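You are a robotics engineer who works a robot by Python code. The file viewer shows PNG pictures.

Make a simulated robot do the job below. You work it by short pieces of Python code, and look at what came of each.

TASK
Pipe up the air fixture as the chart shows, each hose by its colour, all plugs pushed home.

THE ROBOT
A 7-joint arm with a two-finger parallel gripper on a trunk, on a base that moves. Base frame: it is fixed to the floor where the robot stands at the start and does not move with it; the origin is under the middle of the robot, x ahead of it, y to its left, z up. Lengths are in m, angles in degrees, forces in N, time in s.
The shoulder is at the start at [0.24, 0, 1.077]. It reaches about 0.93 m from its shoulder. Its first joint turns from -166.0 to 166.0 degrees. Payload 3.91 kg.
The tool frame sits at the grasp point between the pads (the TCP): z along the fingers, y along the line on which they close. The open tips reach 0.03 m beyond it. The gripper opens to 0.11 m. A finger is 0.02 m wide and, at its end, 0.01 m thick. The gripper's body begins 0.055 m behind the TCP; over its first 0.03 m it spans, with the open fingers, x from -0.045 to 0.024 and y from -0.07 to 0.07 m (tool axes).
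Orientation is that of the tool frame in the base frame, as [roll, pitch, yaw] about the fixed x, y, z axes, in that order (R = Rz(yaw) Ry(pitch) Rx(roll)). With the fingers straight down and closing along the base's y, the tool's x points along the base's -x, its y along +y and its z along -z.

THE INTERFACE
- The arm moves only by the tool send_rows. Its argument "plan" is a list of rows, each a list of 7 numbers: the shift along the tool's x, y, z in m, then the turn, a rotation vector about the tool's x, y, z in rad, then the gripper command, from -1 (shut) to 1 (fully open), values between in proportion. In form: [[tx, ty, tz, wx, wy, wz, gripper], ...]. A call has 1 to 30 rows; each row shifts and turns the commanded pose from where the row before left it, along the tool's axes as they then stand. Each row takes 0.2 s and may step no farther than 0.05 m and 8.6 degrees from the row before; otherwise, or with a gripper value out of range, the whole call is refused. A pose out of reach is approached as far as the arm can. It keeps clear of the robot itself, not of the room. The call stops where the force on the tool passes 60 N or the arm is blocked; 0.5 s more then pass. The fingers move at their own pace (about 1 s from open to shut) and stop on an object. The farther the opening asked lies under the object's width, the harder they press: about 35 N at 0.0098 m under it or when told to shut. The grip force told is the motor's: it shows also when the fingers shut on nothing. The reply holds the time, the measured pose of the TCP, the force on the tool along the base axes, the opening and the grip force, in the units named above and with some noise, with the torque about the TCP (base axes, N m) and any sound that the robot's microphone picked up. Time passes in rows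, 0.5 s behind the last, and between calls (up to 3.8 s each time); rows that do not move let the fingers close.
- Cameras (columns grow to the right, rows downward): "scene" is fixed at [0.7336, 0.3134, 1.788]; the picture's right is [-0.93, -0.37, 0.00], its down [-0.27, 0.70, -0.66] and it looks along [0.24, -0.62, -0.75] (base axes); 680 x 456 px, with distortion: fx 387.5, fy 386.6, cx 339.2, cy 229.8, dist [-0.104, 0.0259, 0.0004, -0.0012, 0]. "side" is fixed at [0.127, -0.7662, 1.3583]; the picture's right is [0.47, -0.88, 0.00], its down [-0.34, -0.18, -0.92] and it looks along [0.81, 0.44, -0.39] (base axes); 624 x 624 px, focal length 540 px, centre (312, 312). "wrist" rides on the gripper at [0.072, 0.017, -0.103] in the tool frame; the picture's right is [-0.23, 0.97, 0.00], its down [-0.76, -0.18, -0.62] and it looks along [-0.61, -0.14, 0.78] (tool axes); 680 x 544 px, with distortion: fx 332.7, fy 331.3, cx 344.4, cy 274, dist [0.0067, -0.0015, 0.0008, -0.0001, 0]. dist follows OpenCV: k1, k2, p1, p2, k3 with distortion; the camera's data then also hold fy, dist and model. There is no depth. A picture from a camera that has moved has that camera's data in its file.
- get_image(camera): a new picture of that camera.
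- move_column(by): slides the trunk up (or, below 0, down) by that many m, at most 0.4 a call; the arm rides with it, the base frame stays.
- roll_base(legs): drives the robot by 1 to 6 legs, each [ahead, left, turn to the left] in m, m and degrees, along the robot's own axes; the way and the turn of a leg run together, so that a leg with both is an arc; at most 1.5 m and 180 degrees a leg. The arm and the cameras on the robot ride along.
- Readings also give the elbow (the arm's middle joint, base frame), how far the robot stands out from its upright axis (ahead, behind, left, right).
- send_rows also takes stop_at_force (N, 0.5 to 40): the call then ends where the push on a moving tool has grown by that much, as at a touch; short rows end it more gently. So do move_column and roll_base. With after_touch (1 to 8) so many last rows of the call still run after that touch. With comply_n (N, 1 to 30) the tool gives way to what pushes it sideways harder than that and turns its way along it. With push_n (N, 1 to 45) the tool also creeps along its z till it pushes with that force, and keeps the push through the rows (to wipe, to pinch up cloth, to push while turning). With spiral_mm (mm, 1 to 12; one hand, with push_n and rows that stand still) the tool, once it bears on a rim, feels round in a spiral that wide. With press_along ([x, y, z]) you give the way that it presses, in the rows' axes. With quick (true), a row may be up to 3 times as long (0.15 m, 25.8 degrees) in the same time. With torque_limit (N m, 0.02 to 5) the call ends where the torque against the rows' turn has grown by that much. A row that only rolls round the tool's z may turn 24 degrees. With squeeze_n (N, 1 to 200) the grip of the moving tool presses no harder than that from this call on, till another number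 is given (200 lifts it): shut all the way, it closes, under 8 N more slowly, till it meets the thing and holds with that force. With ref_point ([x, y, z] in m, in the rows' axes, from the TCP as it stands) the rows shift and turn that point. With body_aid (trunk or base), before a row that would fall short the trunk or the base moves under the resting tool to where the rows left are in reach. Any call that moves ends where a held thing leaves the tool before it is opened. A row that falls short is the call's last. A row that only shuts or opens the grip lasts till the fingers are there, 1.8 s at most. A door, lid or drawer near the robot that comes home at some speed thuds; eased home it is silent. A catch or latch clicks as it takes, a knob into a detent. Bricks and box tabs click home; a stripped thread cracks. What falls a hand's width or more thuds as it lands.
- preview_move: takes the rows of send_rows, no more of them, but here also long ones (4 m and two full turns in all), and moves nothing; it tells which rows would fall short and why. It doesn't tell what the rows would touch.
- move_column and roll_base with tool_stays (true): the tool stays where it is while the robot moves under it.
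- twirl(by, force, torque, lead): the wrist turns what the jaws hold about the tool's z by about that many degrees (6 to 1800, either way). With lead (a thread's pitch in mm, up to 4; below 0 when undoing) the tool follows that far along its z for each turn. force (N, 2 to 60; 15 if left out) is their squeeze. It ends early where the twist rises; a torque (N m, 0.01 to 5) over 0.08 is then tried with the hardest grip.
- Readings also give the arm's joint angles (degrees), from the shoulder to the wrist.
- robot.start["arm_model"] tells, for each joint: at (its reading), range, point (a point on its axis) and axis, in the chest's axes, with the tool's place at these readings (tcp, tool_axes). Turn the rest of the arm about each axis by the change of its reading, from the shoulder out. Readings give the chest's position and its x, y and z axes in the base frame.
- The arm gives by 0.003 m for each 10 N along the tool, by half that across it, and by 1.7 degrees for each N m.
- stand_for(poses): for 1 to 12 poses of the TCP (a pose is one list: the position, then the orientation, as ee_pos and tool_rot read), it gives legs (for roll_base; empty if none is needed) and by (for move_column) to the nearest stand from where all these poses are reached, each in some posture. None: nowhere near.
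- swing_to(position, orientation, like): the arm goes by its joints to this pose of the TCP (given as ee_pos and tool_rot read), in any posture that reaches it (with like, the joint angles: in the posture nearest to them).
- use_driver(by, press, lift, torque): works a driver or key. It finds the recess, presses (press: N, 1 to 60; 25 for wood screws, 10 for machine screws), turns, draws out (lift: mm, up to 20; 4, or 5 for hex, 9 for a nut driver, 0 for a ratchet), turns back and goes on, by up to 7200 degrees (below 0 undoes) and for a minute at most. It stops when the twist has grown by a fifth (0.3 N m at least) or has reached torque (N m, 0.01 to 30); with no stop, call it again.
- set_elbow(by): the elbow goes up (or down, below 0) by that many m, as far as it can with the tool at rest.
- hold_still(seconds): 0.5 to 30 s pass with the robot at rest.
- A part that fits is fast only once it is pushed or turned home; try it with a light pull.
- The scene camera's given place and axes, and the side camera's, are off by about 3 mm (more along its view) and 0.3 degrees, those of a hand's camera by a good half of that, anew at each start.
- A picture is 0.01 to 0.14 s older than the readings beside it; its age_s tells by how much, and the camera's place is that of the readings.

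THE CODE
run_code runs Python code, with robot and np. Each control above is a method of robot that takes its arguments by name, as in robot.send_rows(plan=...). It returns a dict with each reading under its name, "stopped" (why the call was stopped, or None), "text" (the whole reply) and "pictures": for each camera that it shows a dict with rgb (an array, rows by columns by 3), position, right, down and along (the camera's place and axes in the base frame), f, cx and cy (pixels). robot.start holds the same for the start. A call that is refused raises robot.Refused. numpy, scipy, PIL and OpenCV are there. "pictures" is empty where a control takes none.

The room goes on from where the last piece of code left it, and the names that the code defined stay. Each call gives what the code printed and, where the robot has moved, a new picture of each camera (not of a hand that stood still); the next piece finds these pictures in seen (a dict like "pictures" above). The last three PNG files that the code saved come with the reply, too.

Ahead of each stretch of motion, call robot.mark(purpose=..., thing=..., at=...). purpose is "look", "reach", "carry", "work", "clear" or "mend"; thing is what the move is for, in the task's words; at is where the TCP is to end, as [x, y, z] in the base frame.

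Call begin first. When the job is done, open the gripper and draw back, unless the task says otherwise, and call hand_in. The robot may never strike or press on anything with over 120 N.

Request:
begin()

```text
The code runs in /workdir/runs/start0.
t: 0.0
ee_pos: [0.4964, -0.3283, 1.0864]
tool_rot: [179.9, 0.1, -180.0]
force: [0.7, 0.2, 0.5]
torque: [-0.01, 0.02, 0.01]
gripper_width: 0.1099
grip_force: 0.0
joint angles: [-8.9, 111.5, 71.1, 110.5, 63.0, 98.9, 72.7]
elbow: [0.5723, 0.0172, 1.2216]
trunk travel left (down, up): [-0.592, 0.09]
robot x, y, heading: [0.0035, -0.0021, -0.1]
stands out: [0.644, 0.34, 0.34, 0.398]
chest position: [0.1401, -0.0004, 1.0777]
chest axes: [[1.0, 0.0, 0.0], [0.0, 1.0, 0.0], [0.0, 0.0, 1.0]]
at 0 s; pictures: scene, wrist, side
```

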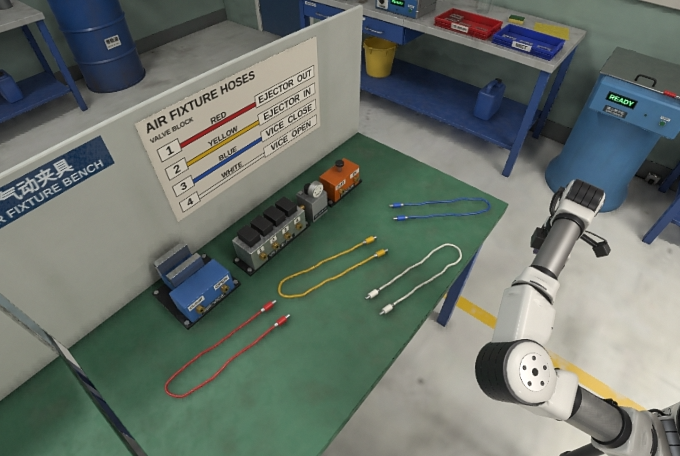

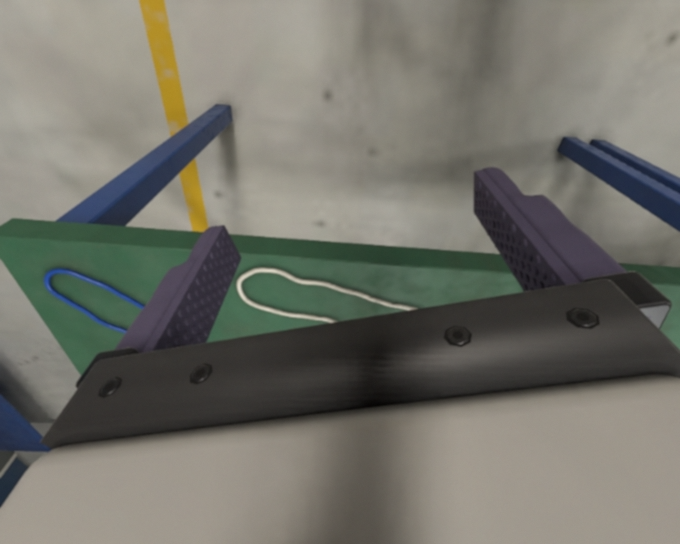

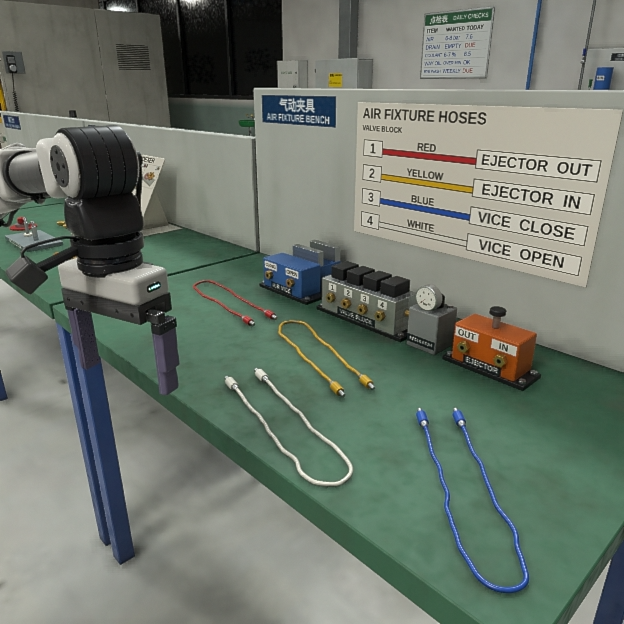

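```python
import numpy as np, cv2, os
from PIL import Image
print(os.getcwd())
S=robot.start
for k,v in S.items():
    if k!='pictures': print(k, v)
for n,p in S['pictures'].items():
    print(n,{k:(v if k!='rgb' else v.shape) for k,v in p.items()})
def crop(p,box,scale,name):
    im=Image.fromarray(p['rgb'] if isinstance(p,dict) else p).crop(box)
    im=im.resize((int(im.width*scale),int(im.height*scale)),Image.BICUBIC); im.save(name)
crop(S['pictures']['side'],(240,220,560,420),4,'a.png')
crop(S['pictures']['scene'],(140,140,420,340),4,'b.png')
```

```text
/workdir/runs/start0
stopped None
text t: 0.0
ee_pos: [0.4964, -0.3283, 1.0864]
tool_rot: [179.9, 0.1, -180.0]
force: [0.7, 0.2, 0.5]
torque: [-0.01, 0.02, 0.01]
gripper_width: 0.1099
grip_force: 0.0
joint angles: [-8.9, 111.5, 71.1, 110.5, 63.0, 98.9, 72.7]
elbow: [0.5723, 0.0172, 1.2216]
trunk travel left (down, up): [-0.592, 0.09]
robot x, y, heading: [0.0035, -0.0021, -0.1]
stands out: [0.644, 0.34, 0.34, 0.398]
chest position: [0.1401, -0.0004, 1.0777]
chest axes: [[1.0, 0.0, 0.0], [0.0, 1.0, 0.0], [0.0, 0.0, 1.0]]
t 0.0
ee_pos [0.4964, -0.3283, 1.0864]
tool_rot [179.9, 0.1, -180.0]
force [0.7, 0.2, 0.5]
torque [-0.01, 0.02, 0.01]
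gripper_width 0.1099
grip_force 0.0
joint angles [-8.9, 111.5, 71.1, 110.5, 63.0, 98.9, 72.7]
elbow [0.5723, 0.0172, 1.2216]
trunk travel left (down, up) [-0.592, 0.09]
robot x, y, heading [0.0035, -0.0021, -0.1]
stands out [0.644, 0.34, 0.34, 0.398]
chest position [0.1401, -0.0004, 1.0777]
chest axes [[1.0, 0.0, 0.0], [0.0, 1.0, 0.0], [0.0, 0.0, 1.0]]
arm_model {'at': [-8.95, 111.48, 71.08, 110.5, 62.99, 98.88, 72.69], 'range': [[-164.0, 164.0], [-66.0, 124.0], [-147.0, 147.0], [2.0, 147.0], [-164.0, 164.0], [-115.0, 115.0], [-172.0, 172.0]], 'point': [[0.1, 0.0, 0.1], [0.1, 0.0, 0.0], [0.1993, 0.0156, 0.0396], [0.432, 0.0185, 0.1425], [0.4288, -0.0972, 0.1761], [0.3569, -0.3281, 0.2139], [0.3569, -0.3281, 0.1439]], 'axis': [[0.0, 0.0, -1.0], [0.1555, -0.9878, 0.0], [0.9192, 0.1447, 0.3662], [0.3926, -0.2665, -0.8802], [-0.294, -0.9433, 0.1544], [0.9547, -0.2976, 0.0], [0.0, 0.0, -1.0]], 'slides': [False, False, False, False, False, False, False], 'tcp': [0.3569, -0.3281, 0.0089], 'tool_axes': [[-1.0, 0.0, 0.0], [0.0, 1.0, 0.0], [0.0, 0.0, -1.0]]}
scene {'position': array([0.7336, 0.3134, 1.788 ]), 'right': array([-0.9307, -0.3658,  0.    ]), 'down': array([-0.2742,  0.6977, -0.6619]), 'along': array([ 0.2421, -0.616 , -0.7496]), 'f': 387.5, 'cx': 339.2, 'cy': 229.8, 'fy': 386.6, 'dist': array([-0.104 ,  0.0259,  0.0004, -0.0012,  0.    ]), 'model': 'radial', 'age_s': 0.091, 'rgb': (456, 680, 3)}
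wrist {'position': array([ 0.4251, -0.3117,  1.1896]), 'right': array([2.258e-01, 9.741e-01, 3.000e-04]), 'down': array([ 0.7623, -0.1769,  0.6226]), 'along': array([ 0.6066, -0.1404, -0.7826]), 'f': 332.7, 'cx': 344.4, 'cy': 274.0, 'fy': 331.3, 'dist': array([ 0.0067, -0.0015,  0.0008, -0.0001,  0.    ]), 'model': 'radial', 'age_s': 0.024, 'rgb': (544, 680, 3)}
side {'position': array([ 0.127 , -0.7662,  1.3583]), 'right': array([ 0.4747, -0.8802,  0.    ]), 'down': array([-0.3406, -0.1837, -0.9221]), 'along': array([ 0.8116,  0.4377, -0.3869]), 'f': 540.3, 'cx': 312.0, 'cy': 312.0, 'age_s': 0.062, 'rgb': (624, 624, 3)}
at 0 s; pictures: a.png, b.png
```

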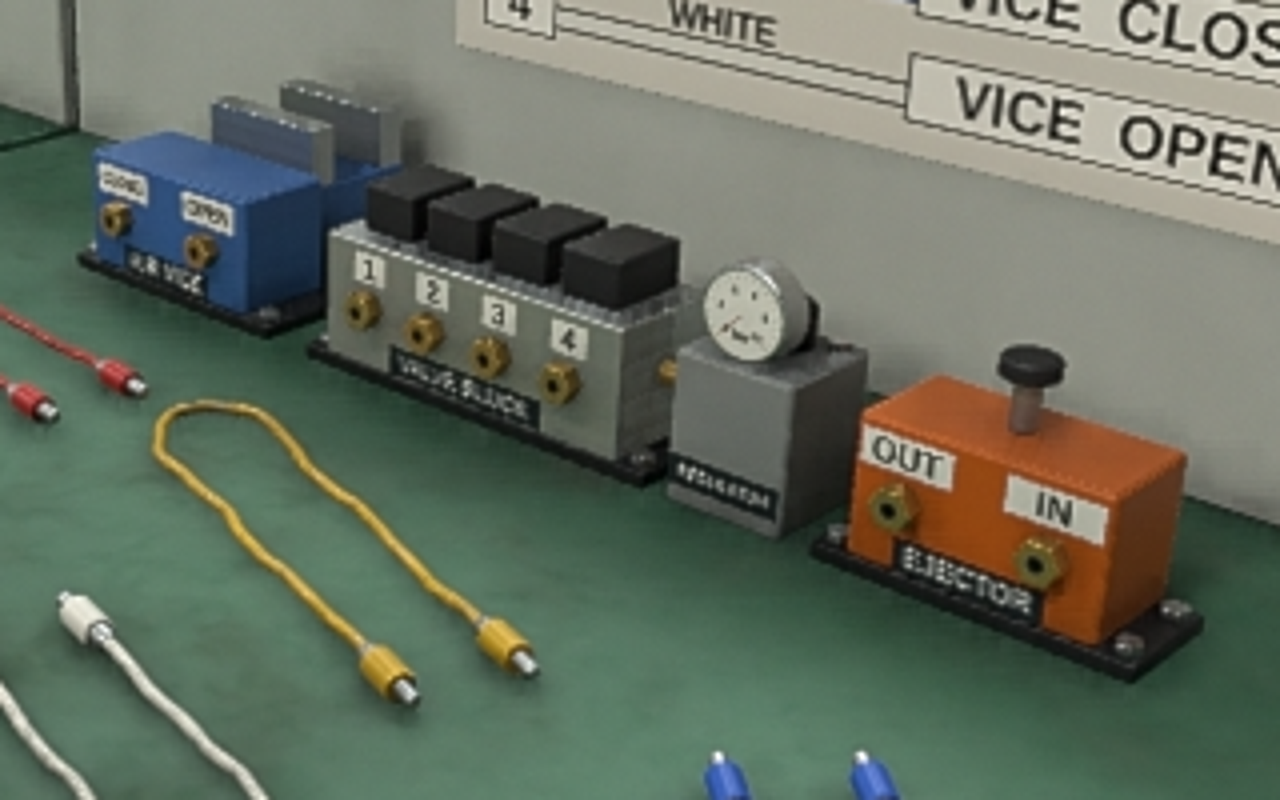

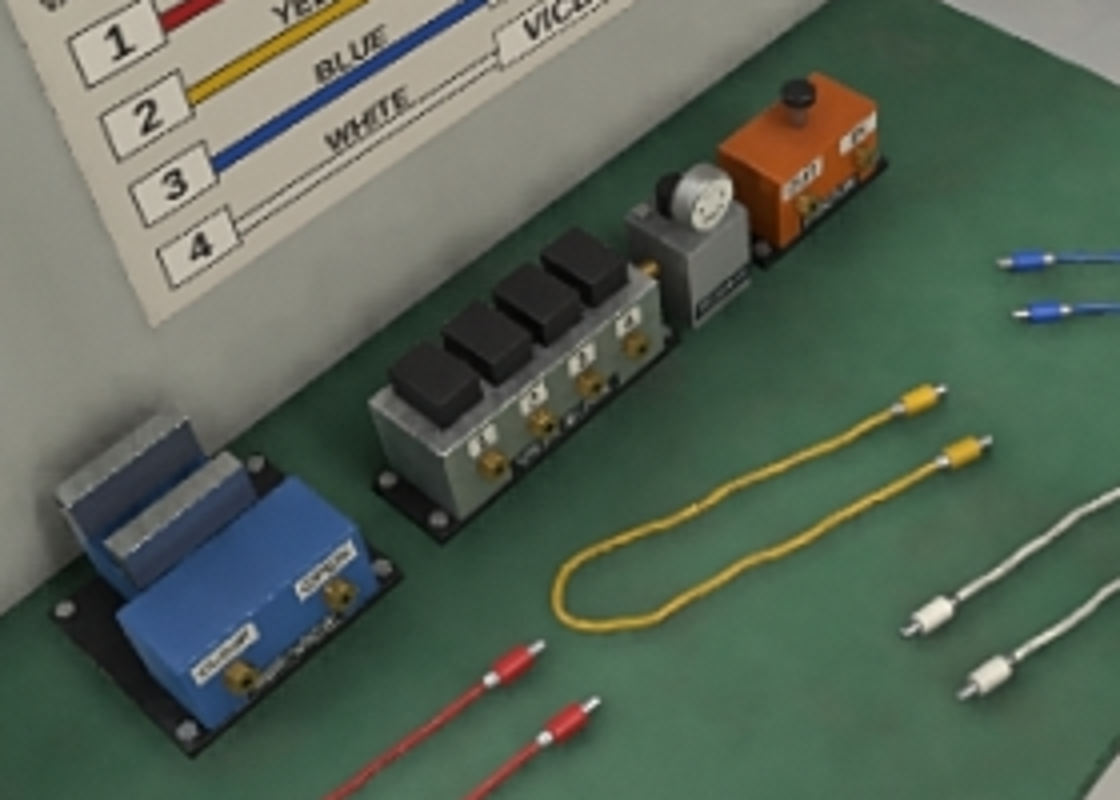

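```python
from scipy.spatial.transform import Rotation as Rot
def grab(cam,n=1):
    ims=[];p=None
    for i in range(n):
        r=robot.get_image(camera=cam); p=r['pictures'][cam]; ims.append(p['rgb'].astype(np.float32))
    p=dict(p); p['rgb']=np.clip(np.mean(ims,0)+.5,0,255).astype(np.uint8); return p
def Kd(p):
    K=np.array([[p['f'],0,p['cx']],[0,p.get('fy',p['f']),p['cy']],[0,0,1.]])
    d=np.array(p['dist'],float) if 'dist' in p else np.zeros(5)
    return K,d
def Rc(p): return np.array([p['right'],p['down'],p['along']],float)
def ray(p,uv):
    K,d=Kd(p)
    x=cv2.undistortPointsIter(np.array([[uv]],float),K,d,None,None,(3,100,1e-10))[0,0]
    v=Rc(p).T@np.array([x[0],x[1],1]); return np.array(p['position'],float),v/np.linalg.norm(v)
def proj(p,X):
    K,d=Kd(p); X=np.atleast_2d(np.array(X,float))
    Y=(X-np.array(p['position']))@Rc(p).T
    return cv2.projectPoints(Y,np.zeros(3),np.zeros(3),K,d)[0][:,0].squeeze()
def tri(*obs):
    A=np.zeros((3,3));b=np.zeros(3);rs=[]
    for p,uv in obs:
        o,v=ray(p,uv);M=np.eye(3)-np.outer(v,v);A+=M;b+=M@o;rs.append((o,M))
    X=np.linalg.solve(A,b);return X,[float(np.linalg.norm(M@(X-o))) for o,M in rs]
def onz(p,uv,z):
    o,v=ray(p,uv);return o+v*(z-o[2])/v[2]
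def gcrop(p,box,scale,name,step=10,pts=None):
    rgb=p['rgb'] if isinstance(p,dict) else p
    x0,y0,x1,y1=box
    im=cv2.resize(rgb[y0:y1,x0:x1],None,fx=scale,fy=scale,interpolation=cv2.INTER_CUBIC).copy()
    if step:
        for x in range((x0+step-1)//step*step,x1,step):
            X=int((x-x0+.5)*scale);cv2.line(im,(X,0),(X,8),(255,255,0),1);cv2.putText(im,str(x),(X-12,20),0,.4,(255,255,0),1)
        for y in range((y0+step-1)//step*step,y1,step):
            Y=int((y-y0+.5)*scale);cv2.line(im,(0,Y),(8,Y),(255,255,0),1);cv2.putText(im,str(y),(10,Y+4),0,.4,(255,255,0),1)
    if pts is not None:
        for q in np.atleast_2d(pts):
            cv2.drawMarker(im,(int(round((q[0]-x0+.5)*scale-.5)),int(round((q[1]-y0+.5)*scale-.5))),(255,0,255),cv2.MARKER_CROSS,9,1)
    Image.fromarray(im).save(name)
import time
t=time.time()
sc0=grab('scene',8);sd0=grab('side',8)
print(time.time()-t, robot.get_image(camera='side').get('t'))
gcrop(sd0,(255,245,415,345),8,'a.png')
gcrop(sd0,(400,300,560,440),8,'b.png')
gcrop(sc0,(170,200,320,330),8,'c.png')
```

```text
13.517582893371582 None
at 0 s; pictures: a.png, b.png, c.png
```

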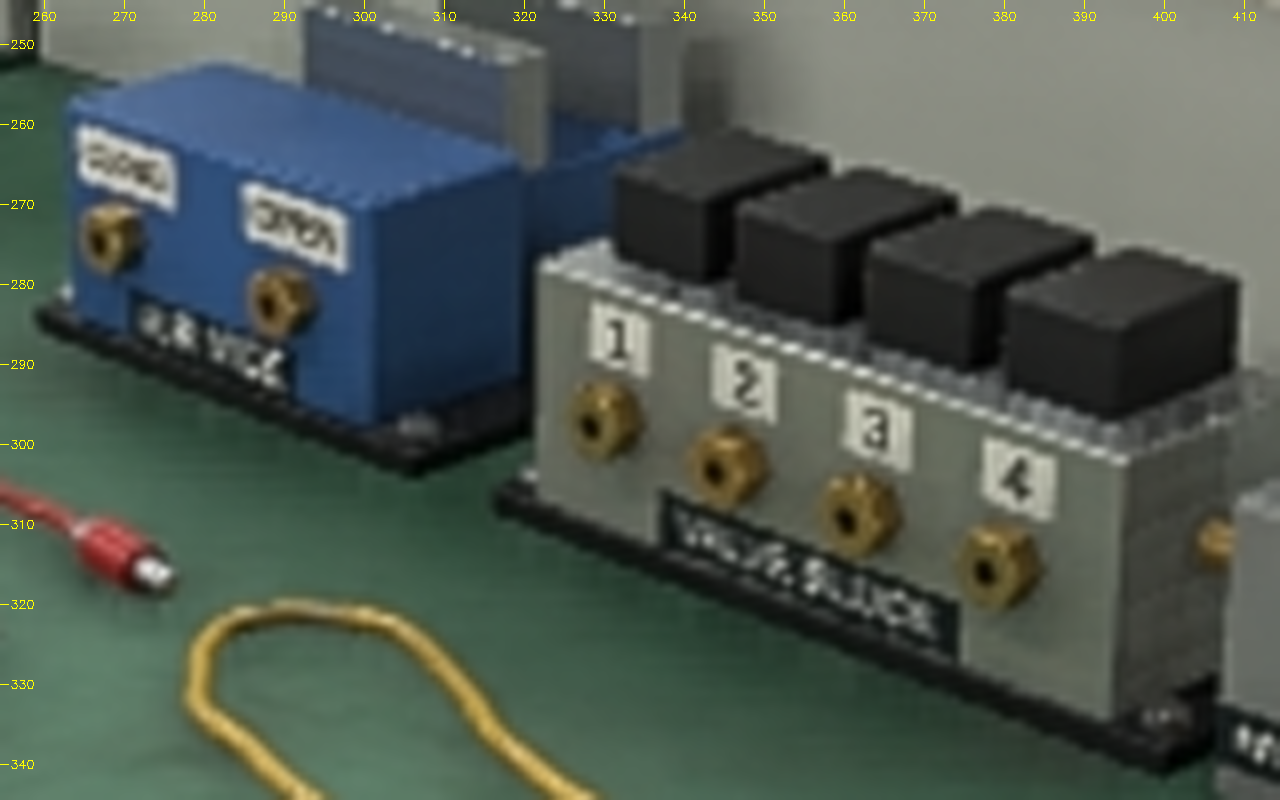

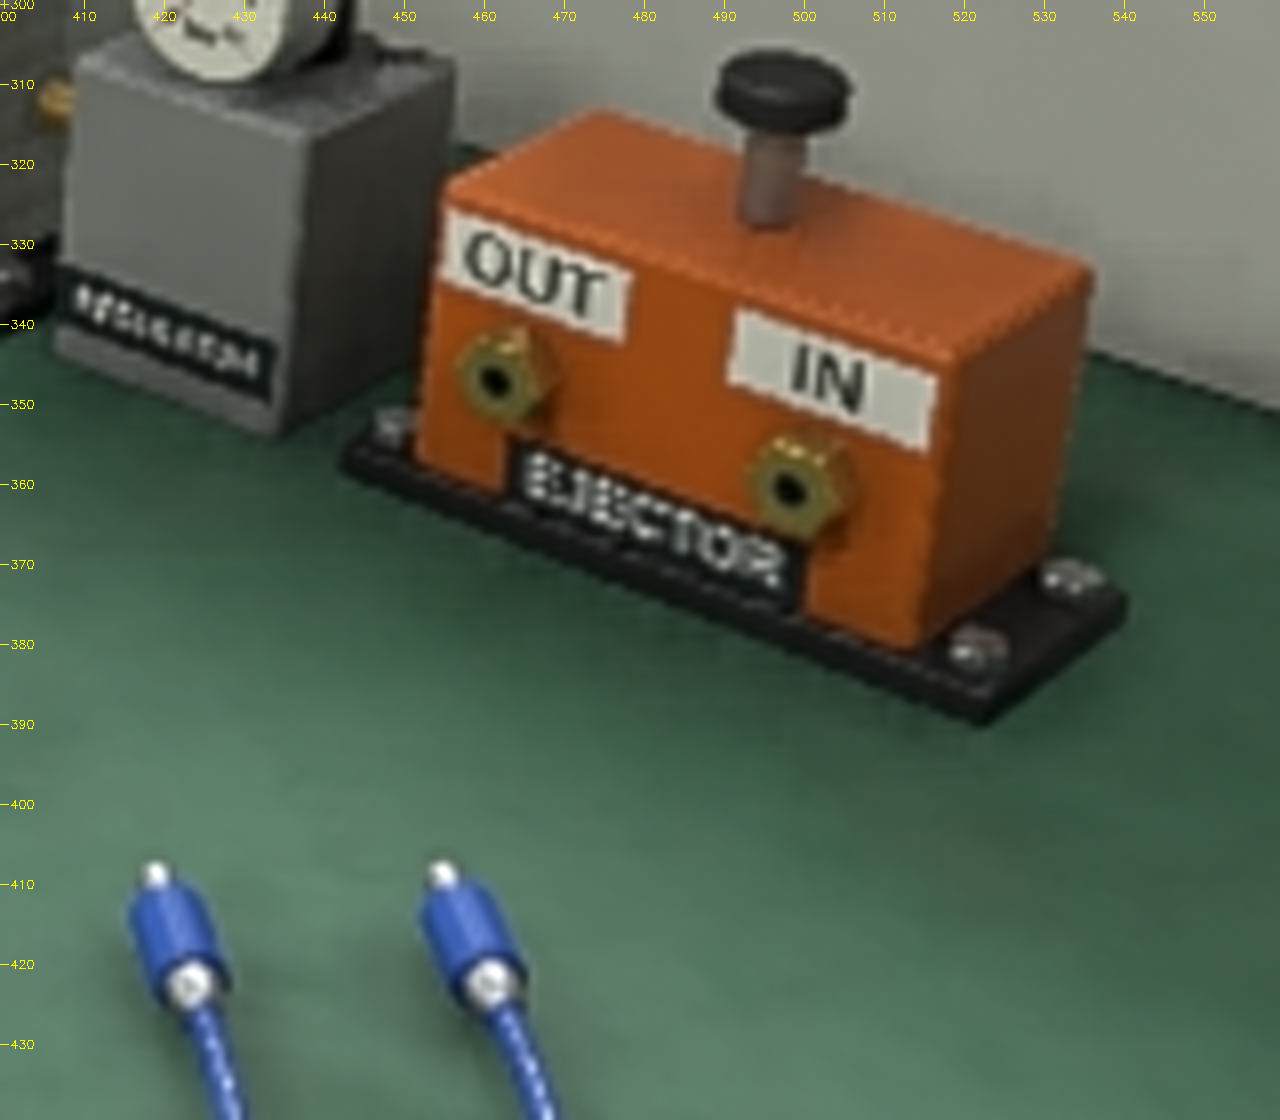

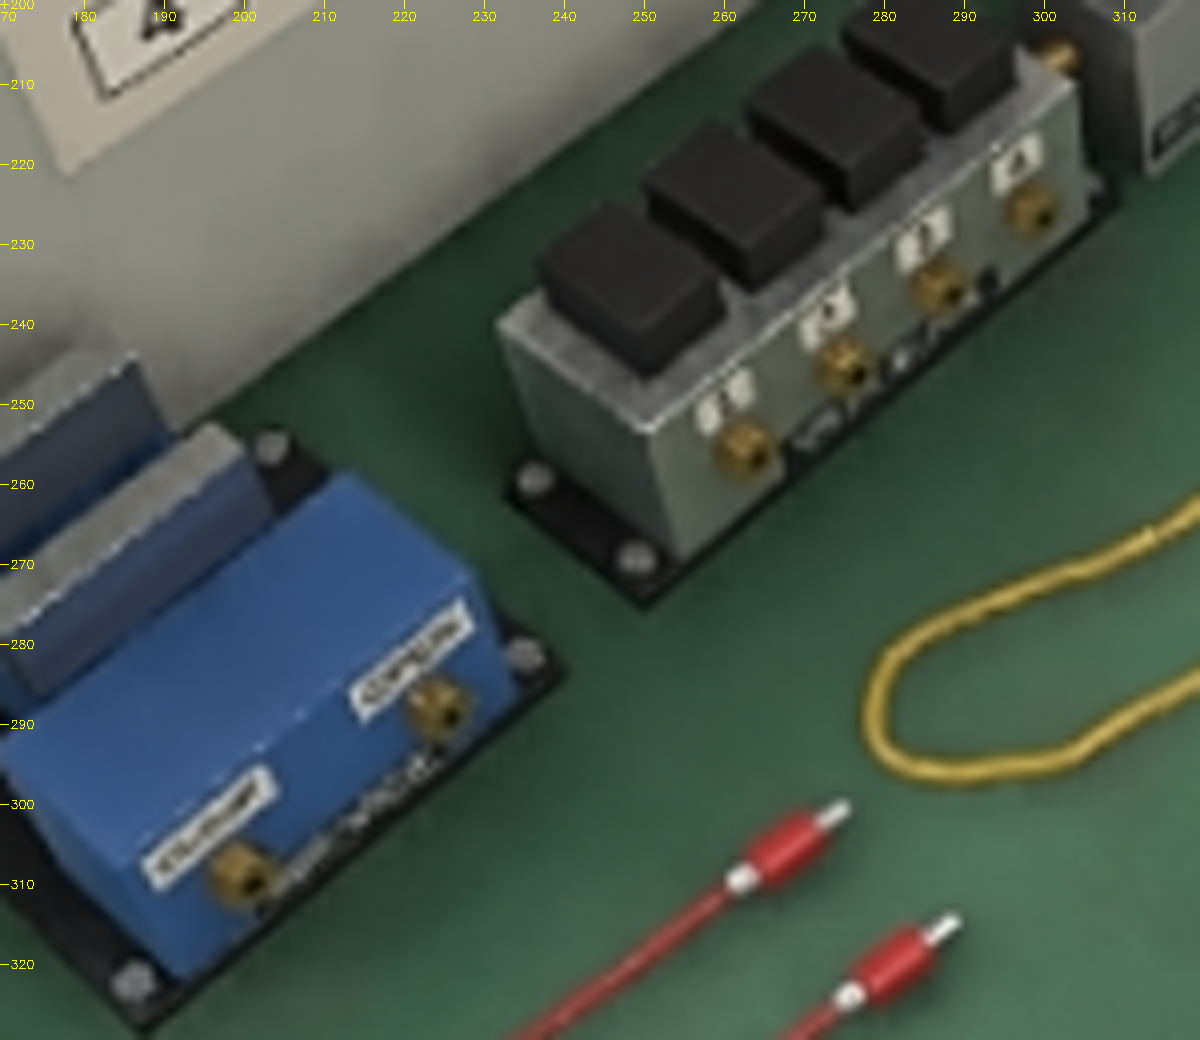

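```python
gcrop(sc0,(320,150,440,270),10,'a.png')
gcrop(sc0,(340,260,420,330),12,'b.png')
gcrop(sd0,(215,295,385,405),8,'c.png')
```

```text
at 0 s; pictures: a.png, b.png, c.png
```

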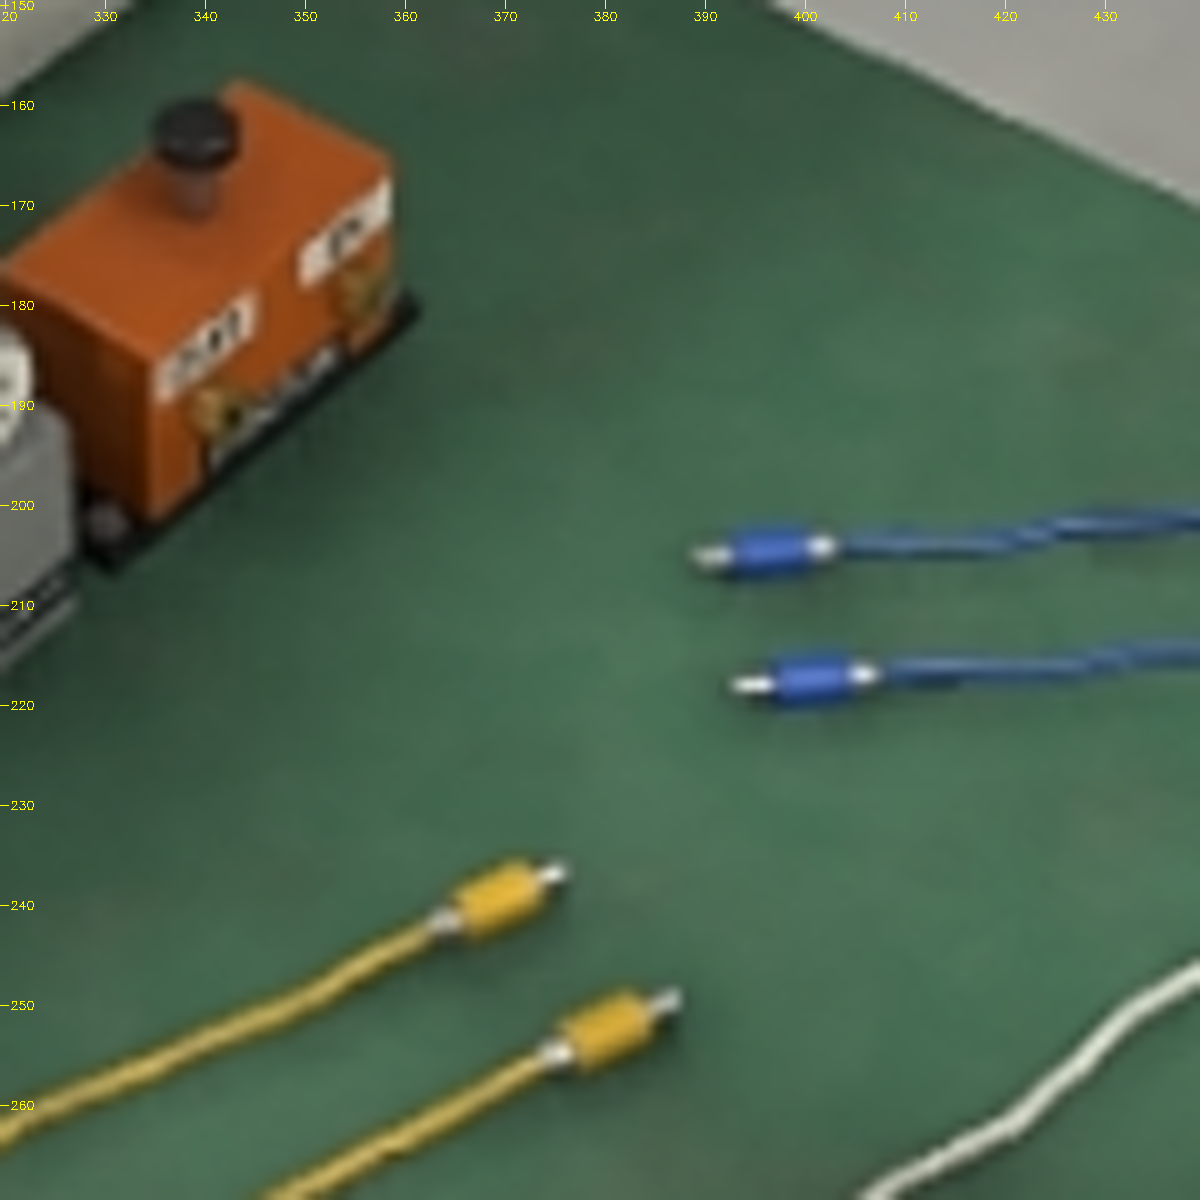

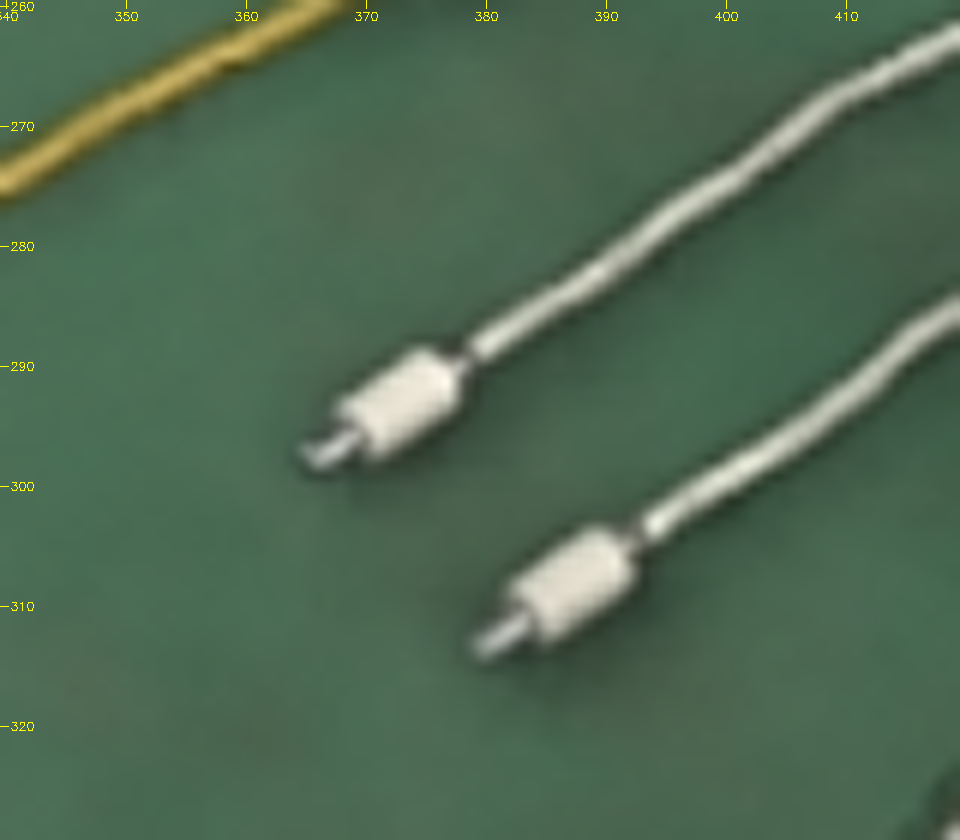

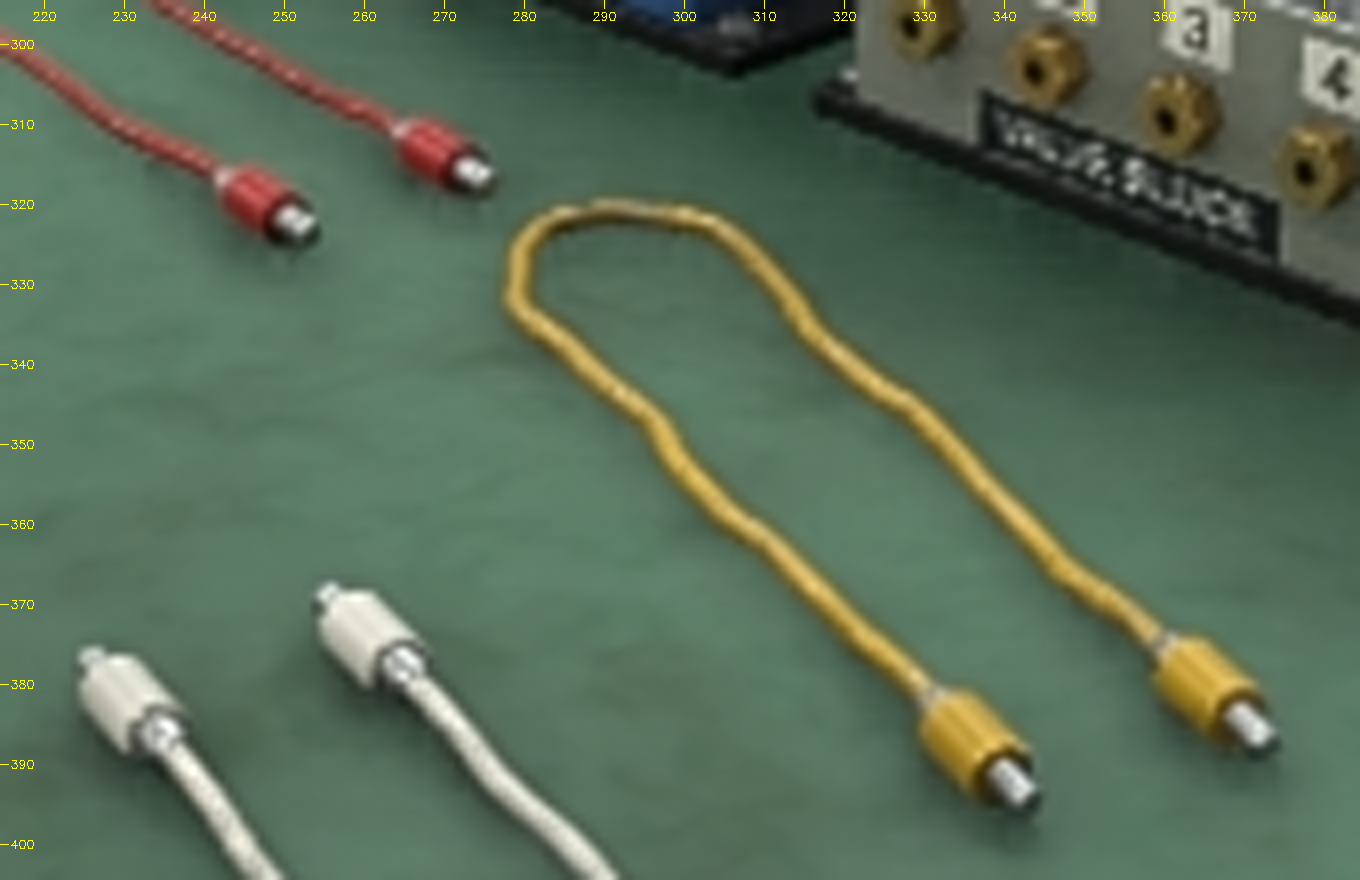

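```python
def U(x0,y0,s,X,Y): return (x0+X/s-.5+0.5/s,y0+Y/s-.5+.5/s)
pside={'CLOSE':U(255,245,8,101,241),'OPEN':U(255,245,8,269,305),'1':U(255,245,8,592,424),'2':U(255,245,8,715,470),'3':U(255,245,8,847,519),'4':U(255,245,8,986,571),'OUT':U(400,300,8,494,381),'IN':U(400,300,8,790,489)}
pscene={'CLOSE':U(170,200,8,252,883),'OPEN':U(170,200,8,449,716),'1':U(170,200,8,759,457),'2':U(170,200,8,857,376),'3':U(170,200,8,952,293),'4':U(170,200,8,1044,218),'OUT':U(320,150,10,233,416),'IN':U(320,150,10,378,297)}
P0={}
for k in pside:
    X,e=tri((sd0,pside[k]),(sc0,pscene[k]));P0[k]=X;print(k,X.round(4),np.round(e,4))
# plugs: sleeve centre, tip end, rear ferrule
pl={'R1':[(U(215,295,8,437,152),U(170,200,8,788,846)),(U(215,295,8,483,177),U(170,200,8,848,808))],
'R2':[(U(215,295,8,260,202),U(170,200,8,896,961)),(U(215,295,8,305,228),U(170,200,8,957,920))],
'Y1':[(U(215,295,8,1209,690),U(320,150,10,497,899)),(U(215,295,8,1265,741),U(320,150,10,565,870))],
'Y2':[(U(215,295,8,975,745),U(320,150,10,607,1029)),(U(215,295,8,1025,796),U(320,150,10,679,997))],
'W1':[(U(215,295,8,368,636),U(340,260,12,399,403)),(U(215,295,8,326,593),U(340,260,12,308,461))],
'W2':[(U(215,295,8,129,702),U(340,260,12,572,585)),(U(215,295,8,89,656),U(340,260,12,479,650))],
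'B1':[(U(400,300,8,474,936),U(320,150,10,770,551)),(U(400,300,8,440,868),U(320,150,10,693,556))],
'B2':[(U(400,300,8,178,940),U(320,150,10,813,679)),(U(400,300,8,153,868),U(320,150,10,733,685))]}
G0={}
for k,(c,t_) in pl.items():
    C,e=tri((sd0,c[0]),(sc0,c[1]));T,e2=tri((sd0,t_[0]),(sc0,t_[1]));G0[k]=(C,T)
    d=T-C;print(k,C.round(4),T.round(4),np.round(e+e2,4),np.linalg.norm(d).round(4),np.degrees(np.arctan2(d[1],d[0])).round(1))
```

```text
CLOSE [ 1.2554 -0.0234  0.8995] [0.0006 0.0006]
OPEN [ 1.2291 -0.1035  0.8994] [0.0001 0.0001]
1 [ 1.1834 -0.2405  0.9001] [0. 0.]
2 [ 1.168  -0.2874  0.8999] [0.0001 0.0001]
3 [ 1.1525 -0.3356  0.9004] [0.0006 0.0006]
4 [ 1.1367 -0.3831  0.9002] [0.0004 0.0004]
OUT [ 1.0712 -0.5798  0.901 ] [0.0012 0.0012]
IN [ 1.0456 -0.6526  0.9026] [0.0014 0.0014]
R1 [ 1.1129 -0.1197  0.8615] [ 1.1016 -0.1417  0.8615] [0.     0.     0.0011 0.0011] 0.0247 -117.1
R2 [ 1.0586 -0.0942  0.861 ] [ 1.0473 -0.1164  0.8613] [0.0001 0.0001 0.0009 0.0009] 0.0249 -117.0
Y1 [ 0.9305 -0.4444  0.8616] [ 0.9147 -0.4641  0.8616] [0.0003 0.0003 0.0003 0.0003] 0.0253 -128.5
Y2 [ 0.8831 -0.4079  0.8615] [ 0.8665 -0.4276  0.8626] [0.     0.     0.0005 0.0005] 0.0257 -130.2
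W1 [ 0.8591 -0.2621  0.8619] [ 0.8739 -0.2404  0.8605] [0.0004 0.0004 0.0004 0.0004] 0.0264 55.7
W2 [ 0.8076 -0.2308  0.8616] [ 0.8225 -0.2083  0.86  ] [0.0009 0.0009 0.001  0.001 ] 0.027 56.6
B1 [ 0.893  -0.6235  0.8633] [ 0.9163 -0.6111  0.863 ] [0.0001 0.0001 0.0008 0.0008] 0.0264 28.1
B2 [ 0.8634 -0.5712  0.8631] [ 0.8871 -0.5585  0.8631] [0.0001 0.0001 0.0004 0.0004] 0.0268 28.2
at 0 s; pictures: none, as the robot has not moved
```

```python
pp=np.array([P0[k] for k in P0])
c=pp.mean(0);u,s,vt=np.linalg.svd(pp[:,:2]-c[:2]);e=vt[0]*np.sign(vt[0][1])
N=np.array([e[1],-e[0],0]);L=np.array([e[0],e[1],0])  # N into ports, L to left
print('N',N,np.degrees(np.arctan2(N[1],N[0])),(pp-c)@N,(pp-c)@L)
def topview(p,z,name,xr=(0.4,1.5),yr=(-1.05,0.45),res=0.00125,pts=None):
    xs=np.arange(xr[1],xr[0],-res);ys=np.arange(yr[1],yr[0],-res)
    YY,XX=np.meshgrid(ys,xs);W=np.stack([XX,YY,np.full_like(XX,z)],-1).reshape(-1,3)
    uv=proj(p,W).reshape(len(xs),len(ys),2).astype(np.float32)
    im=cv2.remap(p['rgb'],uv[...,0],uv[...,1],cv2.INTER_CUBIC)
    for x in np.arange(np.ceil(xr[0]*10)/10,xr[1],.1):
        r=int((xr[1]-x)/res);cv2.line(im,(0,r),(10,r),(255,255,0),1);cv2.putText(im,'%.1f'%x,(12,r+4),0,.45,(255,255,0),1)
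    for y in np.arange(np.ceil(yr[0]*10)/10,yr[1],.1):
        r=int((yr[1]-y)/res);cv2.line(im,(r,0),(r,10),(255,255,0),1);cv2.putText(im,'%.1f'%y,(r-14,24),0,.45,(255,255,0),1)
    if pts is not None:
        for q in pts: cv2.drawMarker(im,(int((yr[1]-q[1])/res),int((xr[1]-q[0])/res)),(255,0,255),cv2.MARKER_CROSS,9,1)
    Image.fromarray(im).save(name)
topview(sc0,0.857,'a.png',pts=pp);topview(sd0,0.857,'b.png',pts=pp)
```

```text
N [ 0.94890725 -0.31555511  0.        ] -18.394328544087124 [-3.98588292e-04 -5.60461204e-05 -1.56063038e-04  1.67582792e-05
  5.36418336e-04  5.18541600e-04  4.04152551e-04 -8.65173316e-04] [ 0.3184865   0.23417223  0.08978061  0.04038976 -0.01021195 -0.06028705
 -0.26756599 -0.34476411]
at 0 s; pictures: a.png, b.png
```

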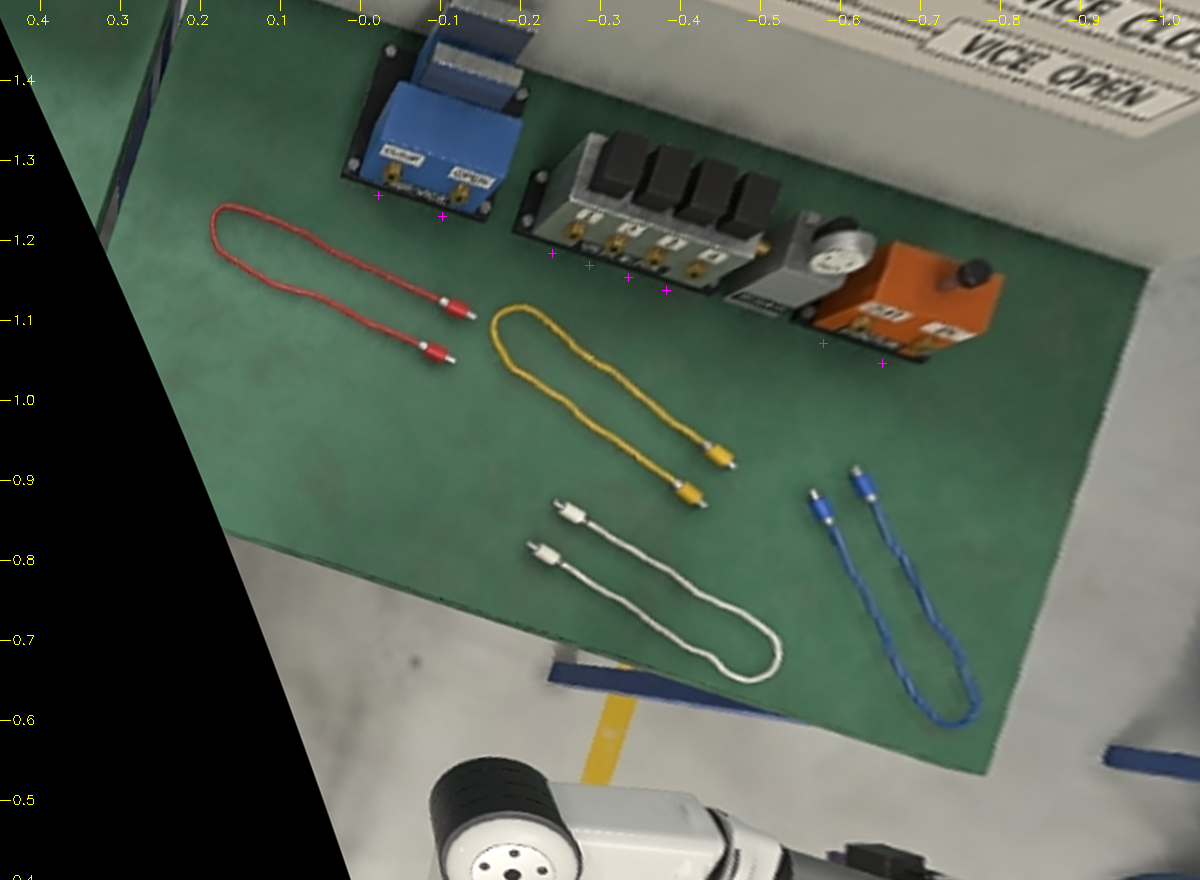

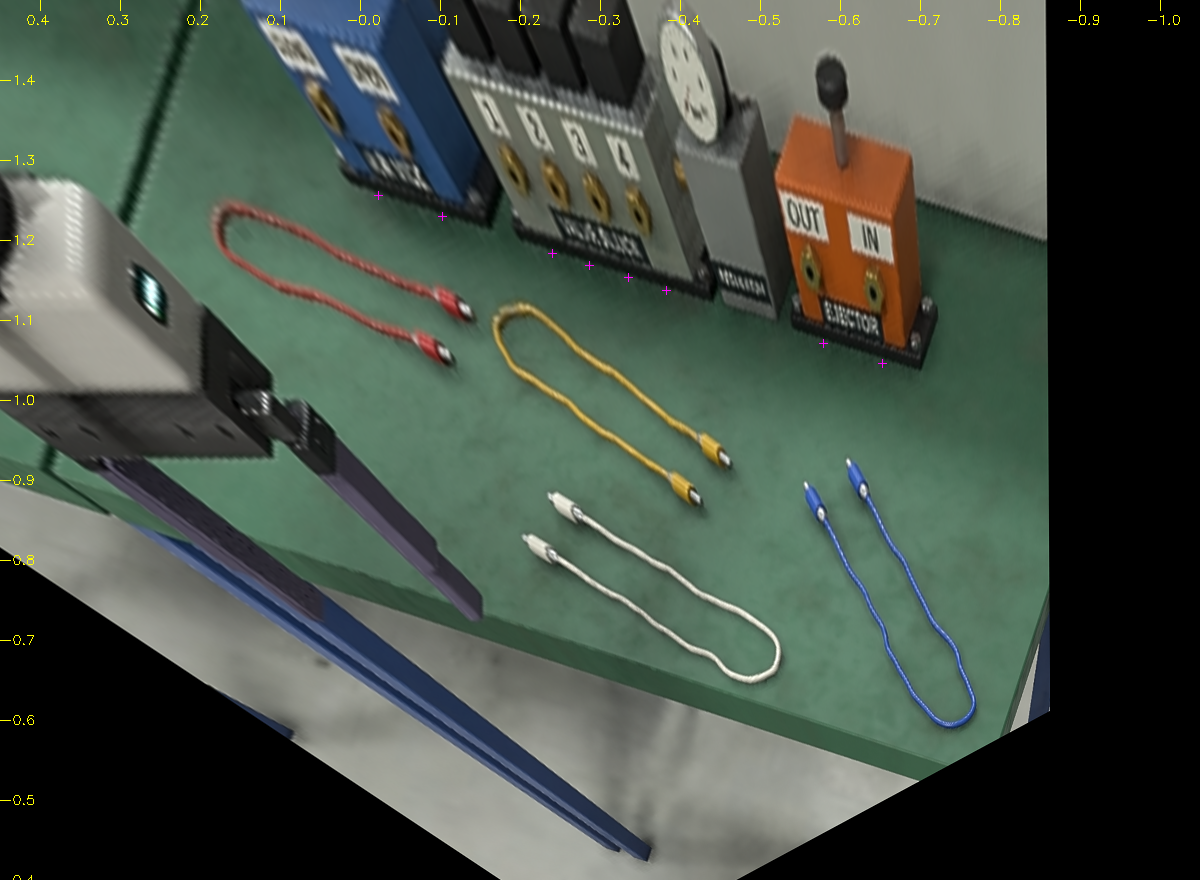

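```python
C0=np.array([c[0],c[1],0.]);Z=np.array([0,0,1.])
def B(X): X=np.array(X,float)-C0; return np.array([X@N,X@L,X@Z]).T
def W(n,l,z): return C0+n*N+l*L+z*Z
f={'blocktopFL':(U(255,245,8,540,265),U(170,200,8,647,428)),
'blocktopFR':(U(255,245,8,1125,462),U(170,200,8,1073,84)),
'sol1FL':(U(255,245,8,615,175),U(170,200,8,640,330)),
'sol4FR':(U(255,245,8,1120,332),U(170,200,8,1012,30)),
'viceFR':(U(255,245,8,370,208),U(170,200,8,468,568)),
'viceFL':(U(255,245,8,70,108),U(170,200,8,122,865)),
'ejFL':(U(400,300,8,443,185),U(320,150,10,155,352)),
'ejFR':(U(400,300,8,950,355),U(320,150,10,390,160)),
'knob':(U(400,300,8,785,75),U(320,150,10,196,127)),
'plateFL':(U(255,245,8,497,515),U(170,200,8,645,608)),
}
for k,(a,b) in f.items():
    X,e=tri((sd0,a),(sc0,b));print(k,B(X).round(4),np.round(e,4))
for k in G0: print(k,B(G0[k][0]).round(3))
AM=S['arm_model'];q0=np.array(AM['at']);QR=np.array(AM['range'])
def fk(q):
    R=np.eye(3);t=np.zeros(3);pts=[];axs=[]
    for i in range(7):
        a=np.array(AM['axis'][i]);a=a/np.linalg.norm(a);p=np.array(AM['point'][i])
        pts.append(R@p+t);axs.append(R@a)
        Ri=Rot.from_rotvec(a*np.radians(q[i]-q0[i])).as_matrix()
        t=t+R@(p-Ri@p);R=R@Ri
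    return R@np.array(AM['tcp'])+t,R@np.array(AM['tool_axes']).T,np.array(pts),np.array(axs)
print(np.round(fk(np.zeros(7))[2],3),np.round(fk(np.zeros(7))[3],2),fk(np.zeros(7))[:2])
def toolR(psi,tilt):
    # plug heading psi (deg, base); fingers lean forward by tilt
    return Rot.from_euler('z',psi,degrees=True).as_matrix()@Rot.from_euler('y',-tilt,degrees=True).as_matrix()@np.diag([-1.,1,-1])
def rpy(R): return Rot.from_matrix(R).as_euler('xyz',degrees=True)
print(toolR(0,20))
PSI=np.degrees(np.arctan2(N[1],N[0]))
poses=[]
for k in ['R1','Y2','W2','B1']:
    C,T=G0[k];d=T-C;poses.append(list(C+[0,0,.024])+list(rpy(toolR(np.degrees(np.arctan2(d[1],d[0])),20))))
for k in ['CLOSE','IN','2']: poses.append(list(P0[k]-0.02*N+[0,0,.024])+list(rpy(toolR(PSI,20))))
print(robot.stand_for(poses=[[float(x) for x in p] for p in poses])['text'])
```

```text
blocktopFL [0.0122 0.1236 0.9385] [0.001 0.001]
blocktopFR [ 0.0138 -0.0944  0.9383] [0.0006 0.0006]
sol1FL [0.0267 0.1076 0.9667] [0.0006 0.0006]
sol4FR [ 0.0284 -0.0798  0.9678] [0.0016 0.0016]
viceFR [0.0153 0.2022 0.9364] [0.0008 0.0008]
viceFL [0.0121 0.3483 0.9357] [0.0005 0.0005]
ejFL [ 0.0122 -0.2416  0.9403] [0.0017 0.0017]
ejFR [ 0.0146 -0.3692  0.9397] [0.0015 0.0015]
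knob [ 0.0479 -0.305   0.9771] [0.0009 0.0009]
plateFL [0.0135 0.1439 0.8513] [0.0001 0.0001]
R1 [-0.105  0.182  0.861]
R2 [-0.165  0.189  0.861]
Y1 [-0.176 -0.183  0.862]
Y2 [-0.232 -0.164  0.861]
W1 [-0.301 -0.033  0.862]
W2 [-0.36  -0.02   0.862]
B1 [-0.155 -0.365  0.863]
B2 [-0.199 -0.325  0.863]
[[ 0.1    0.     0.1  ]
 [ 0.1    0.     0.   ]
 [ 0.1   -0.    -0.108]
 [ 0.135 -0.    -0.36 ]
 [ 0.1   -0.    -0.475]
 [ 0.1   -0.    -0.72 ]
 [ 0.1   -0.    -0.79 ]] [[ 0.  0. -1.]
 [-0. -1.  0.]
 [ 0. -0. -1.]
 [ 0. -1.  0.]
 [ 0. -0. -1.]
 [ 0. -1.  0.]
 [ 0. -0. -1.]] (array([ 1.00058370e-01, -1.40134457e-04, -9.25074781e-01]), array([[-9.99999997e-01, -6.74207884e-05,  3.92298094e-05],
       [-6.74220715e-05,  9.99999997e-01, -3.27054514e-05],
       [-3.92276043e-05, -3.27080963e-05, -9.99999999e-01]]))
[[-0.93969262  0.          0.34202014]
 [ 0.          1.          0.        ]
 [-0.34202014  0.         -0.93969262]]
legs: [[0.375, -0.15, 0.0]]
by: -0.2
at 0 s; pictures: scene, wrist, side
```

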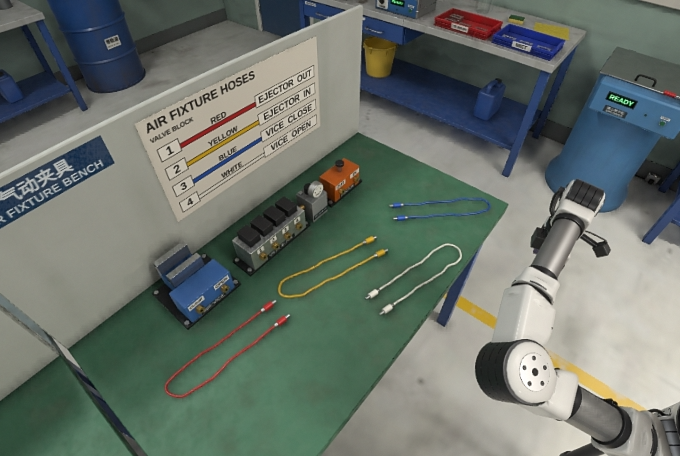

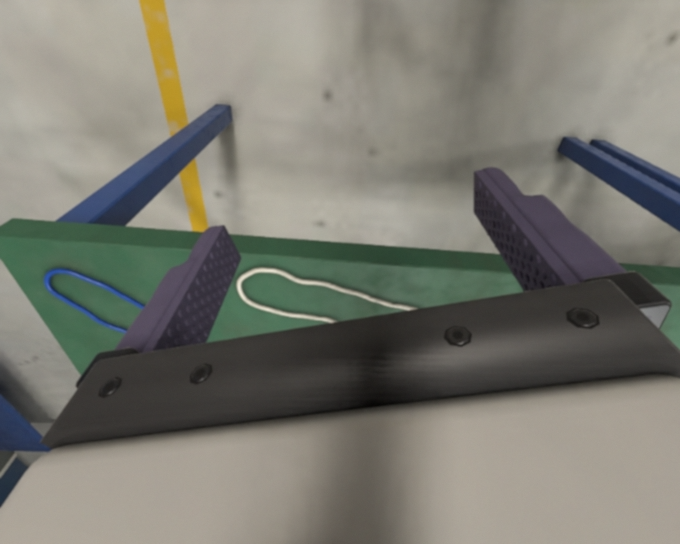

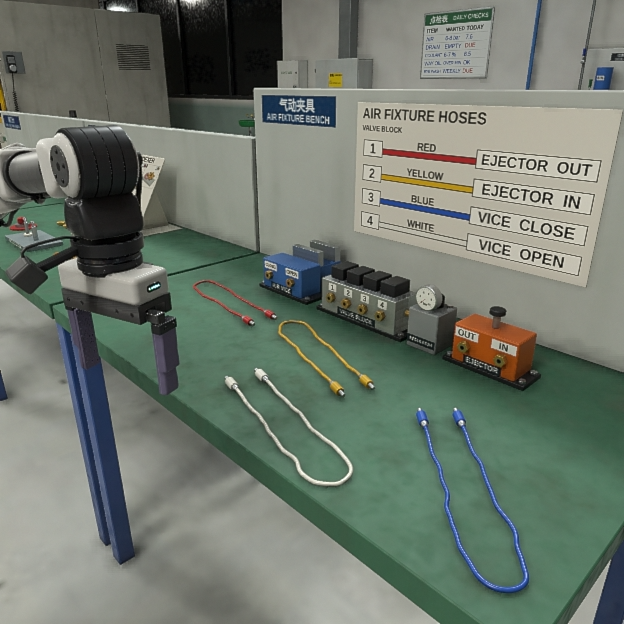

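```python
from scipy.optimize import least_squares
TILT=17.
def toolB(psi,tilt=None):
    tilt=TILT if tilt is None else tilt
    return Rot.from_euler('z',psi,degrees=True).as_matrix()@Rot.from_euler('y',-tilt,degrees=True).as_matrix()@np.diag([1.,-1,-1])
def ik(p,R,chest,hd,qi,w=0.002):
    Rb=Rot.from_euler('z',hd,degrees=True).as_matrix();pl_=Rb.T@(p-chest);Rl=Rb.T@R
    def res(q):
        a,b,_,_=fk(q);return np.r_[(a-pl_)*10,Rot.from_matrix(b@Rl.T).as_rotvec(),w*np.radians(q-qi)]
    s=least_squares(res,np.clip(qi,QR[:,0]+3.1,QR[:,1]-3.1),bounds=(QR[:,0]+3,QR[:,1]-3));return s.x,np.linalg.norm(s.fun[:6])
def hd_(k): d=G0[k][1]-G0[k][0];return np.degrees(np.arctan2(d[1],d[0]))
seq=[('Y1','2'),('Y2','IN'),('R1','1'),('R2','OUT'),('W1','4'),('W2','OPEN'),('B1','3'),('B2','CLOSE')]
for nb in (-0.90,-0.87):
  chest=W(nb+0.14,-0.02,1.077);q=q0.copy();print(nb)
  for g,pt in seq:
    for nm,X,ps in((g,G0[g][0],hd_(g)),(pt,P0[pt]-0.015*N,PSI)):
        R=toolB(ps);q,e=ik(X-R[:,2]*0.024,R,chest,PSI,q);print(nm,q.round(0),round(e,4),round(fk(q)[2][3][2]+1.077,2))
```

```text
-0.9
Y1 [-39.  92.  91. 100.  75.  78.  51.] 0.0 1.09
2 [-48. 100.  95.  84.  90.  73. -37.] 0.0 1.13
Y2 [-46.  88.  88. 112.  79.  81.  46.] 0.0 1.06
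IN [  0.  96.  93.  58.  98.  82. -59.] 0.0 1.11
R1 [-60.  83.  79.  72.  83.  97.  87.] 0.0 1.04
1 [-49.  80.  72.  82. 111.  91. -28.] 0.0 1.03
R2 [-68.  73.  70.  86.  92. 106.  82.] 0.0 0.98
OUT [ -8.  77.  64.  70. 126.  99. -52.] 0.0 1.01
W1 [ -54.   84.   87.  133.  100.  112. -151.] 0.0 1.04
4 [-38.  90.  83.  84. 103.  85. -46.] 0.0 1.08
W2 [ -59.   94.   91.  144.   94.  102. -159.] 0.0 1.1
OPEN [-58.  91.  85.  69.  94.  79. -11.] 0.0 1.09
B1 [   2.   90.   90.   78.  104.  100. -125.] 0.0 1.08
3 [-43.  90.  84.  85. 102.  83. -42.] 0.0 1.08
B2 [  -6.   88.   88.   93.  104.  104. -132.] 0.0 1.07
CLOSE [-57.  87.  77.  55.  99.  82.   3.] 0.0 1.07
-0.87
Y1 [-41.  92.  91. 106.  76.  76.  47.] 0.0 1.09
2 [-52. 100.  94.  92.  91.  73. -41.] 0.0 1.14
Y2 [-48.  88.  88. 118.  80.  80.  42.] 0.0 1.06
IN [ -3.  96.  92.  68.  99.  83. -65.] 0.0 1.11
R1 [-65.  81.  78.  80.  84.  98.  84.] 0.0 1.03
1 [-53.  77.  70.  90. 113.  95. -30.] 0.0 1.01
R2 [-72.  70.  69.  92.  93. 109.  80.] 0.0 0.96
OUT [ -9.  73.  61.  78. 130. 104. -54.] 0.0 0.99
W1 [ -55.   84.   87.  139.   99.  112. -156.] 0.0 1.04
4 [-42.  90.  84.  92. 103.  85. -50.] 0.0 1.08
W2 [ -55.  121.  101.  144.   79.   77. -159.] 0.1261 1.26
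OPEN [-63. 101.  97.  78.  82.  69. -14.] 0.0 1.14
B1 [   2.  104.  105.   84.   87.   88. -131.] 0.0 1.15
3 [-47. 103.  96.  92.  89.  71. -47.] 0.0 1.15
B2 [  -5.  106.  103.   99.   88.   88. -138.] 0.0 1.17
CLOSE [-64.  95.  91.  65.  85.  74.  -1.] 0.0 1.11
at 0 s; pictures: none, as the robot has not moved
```

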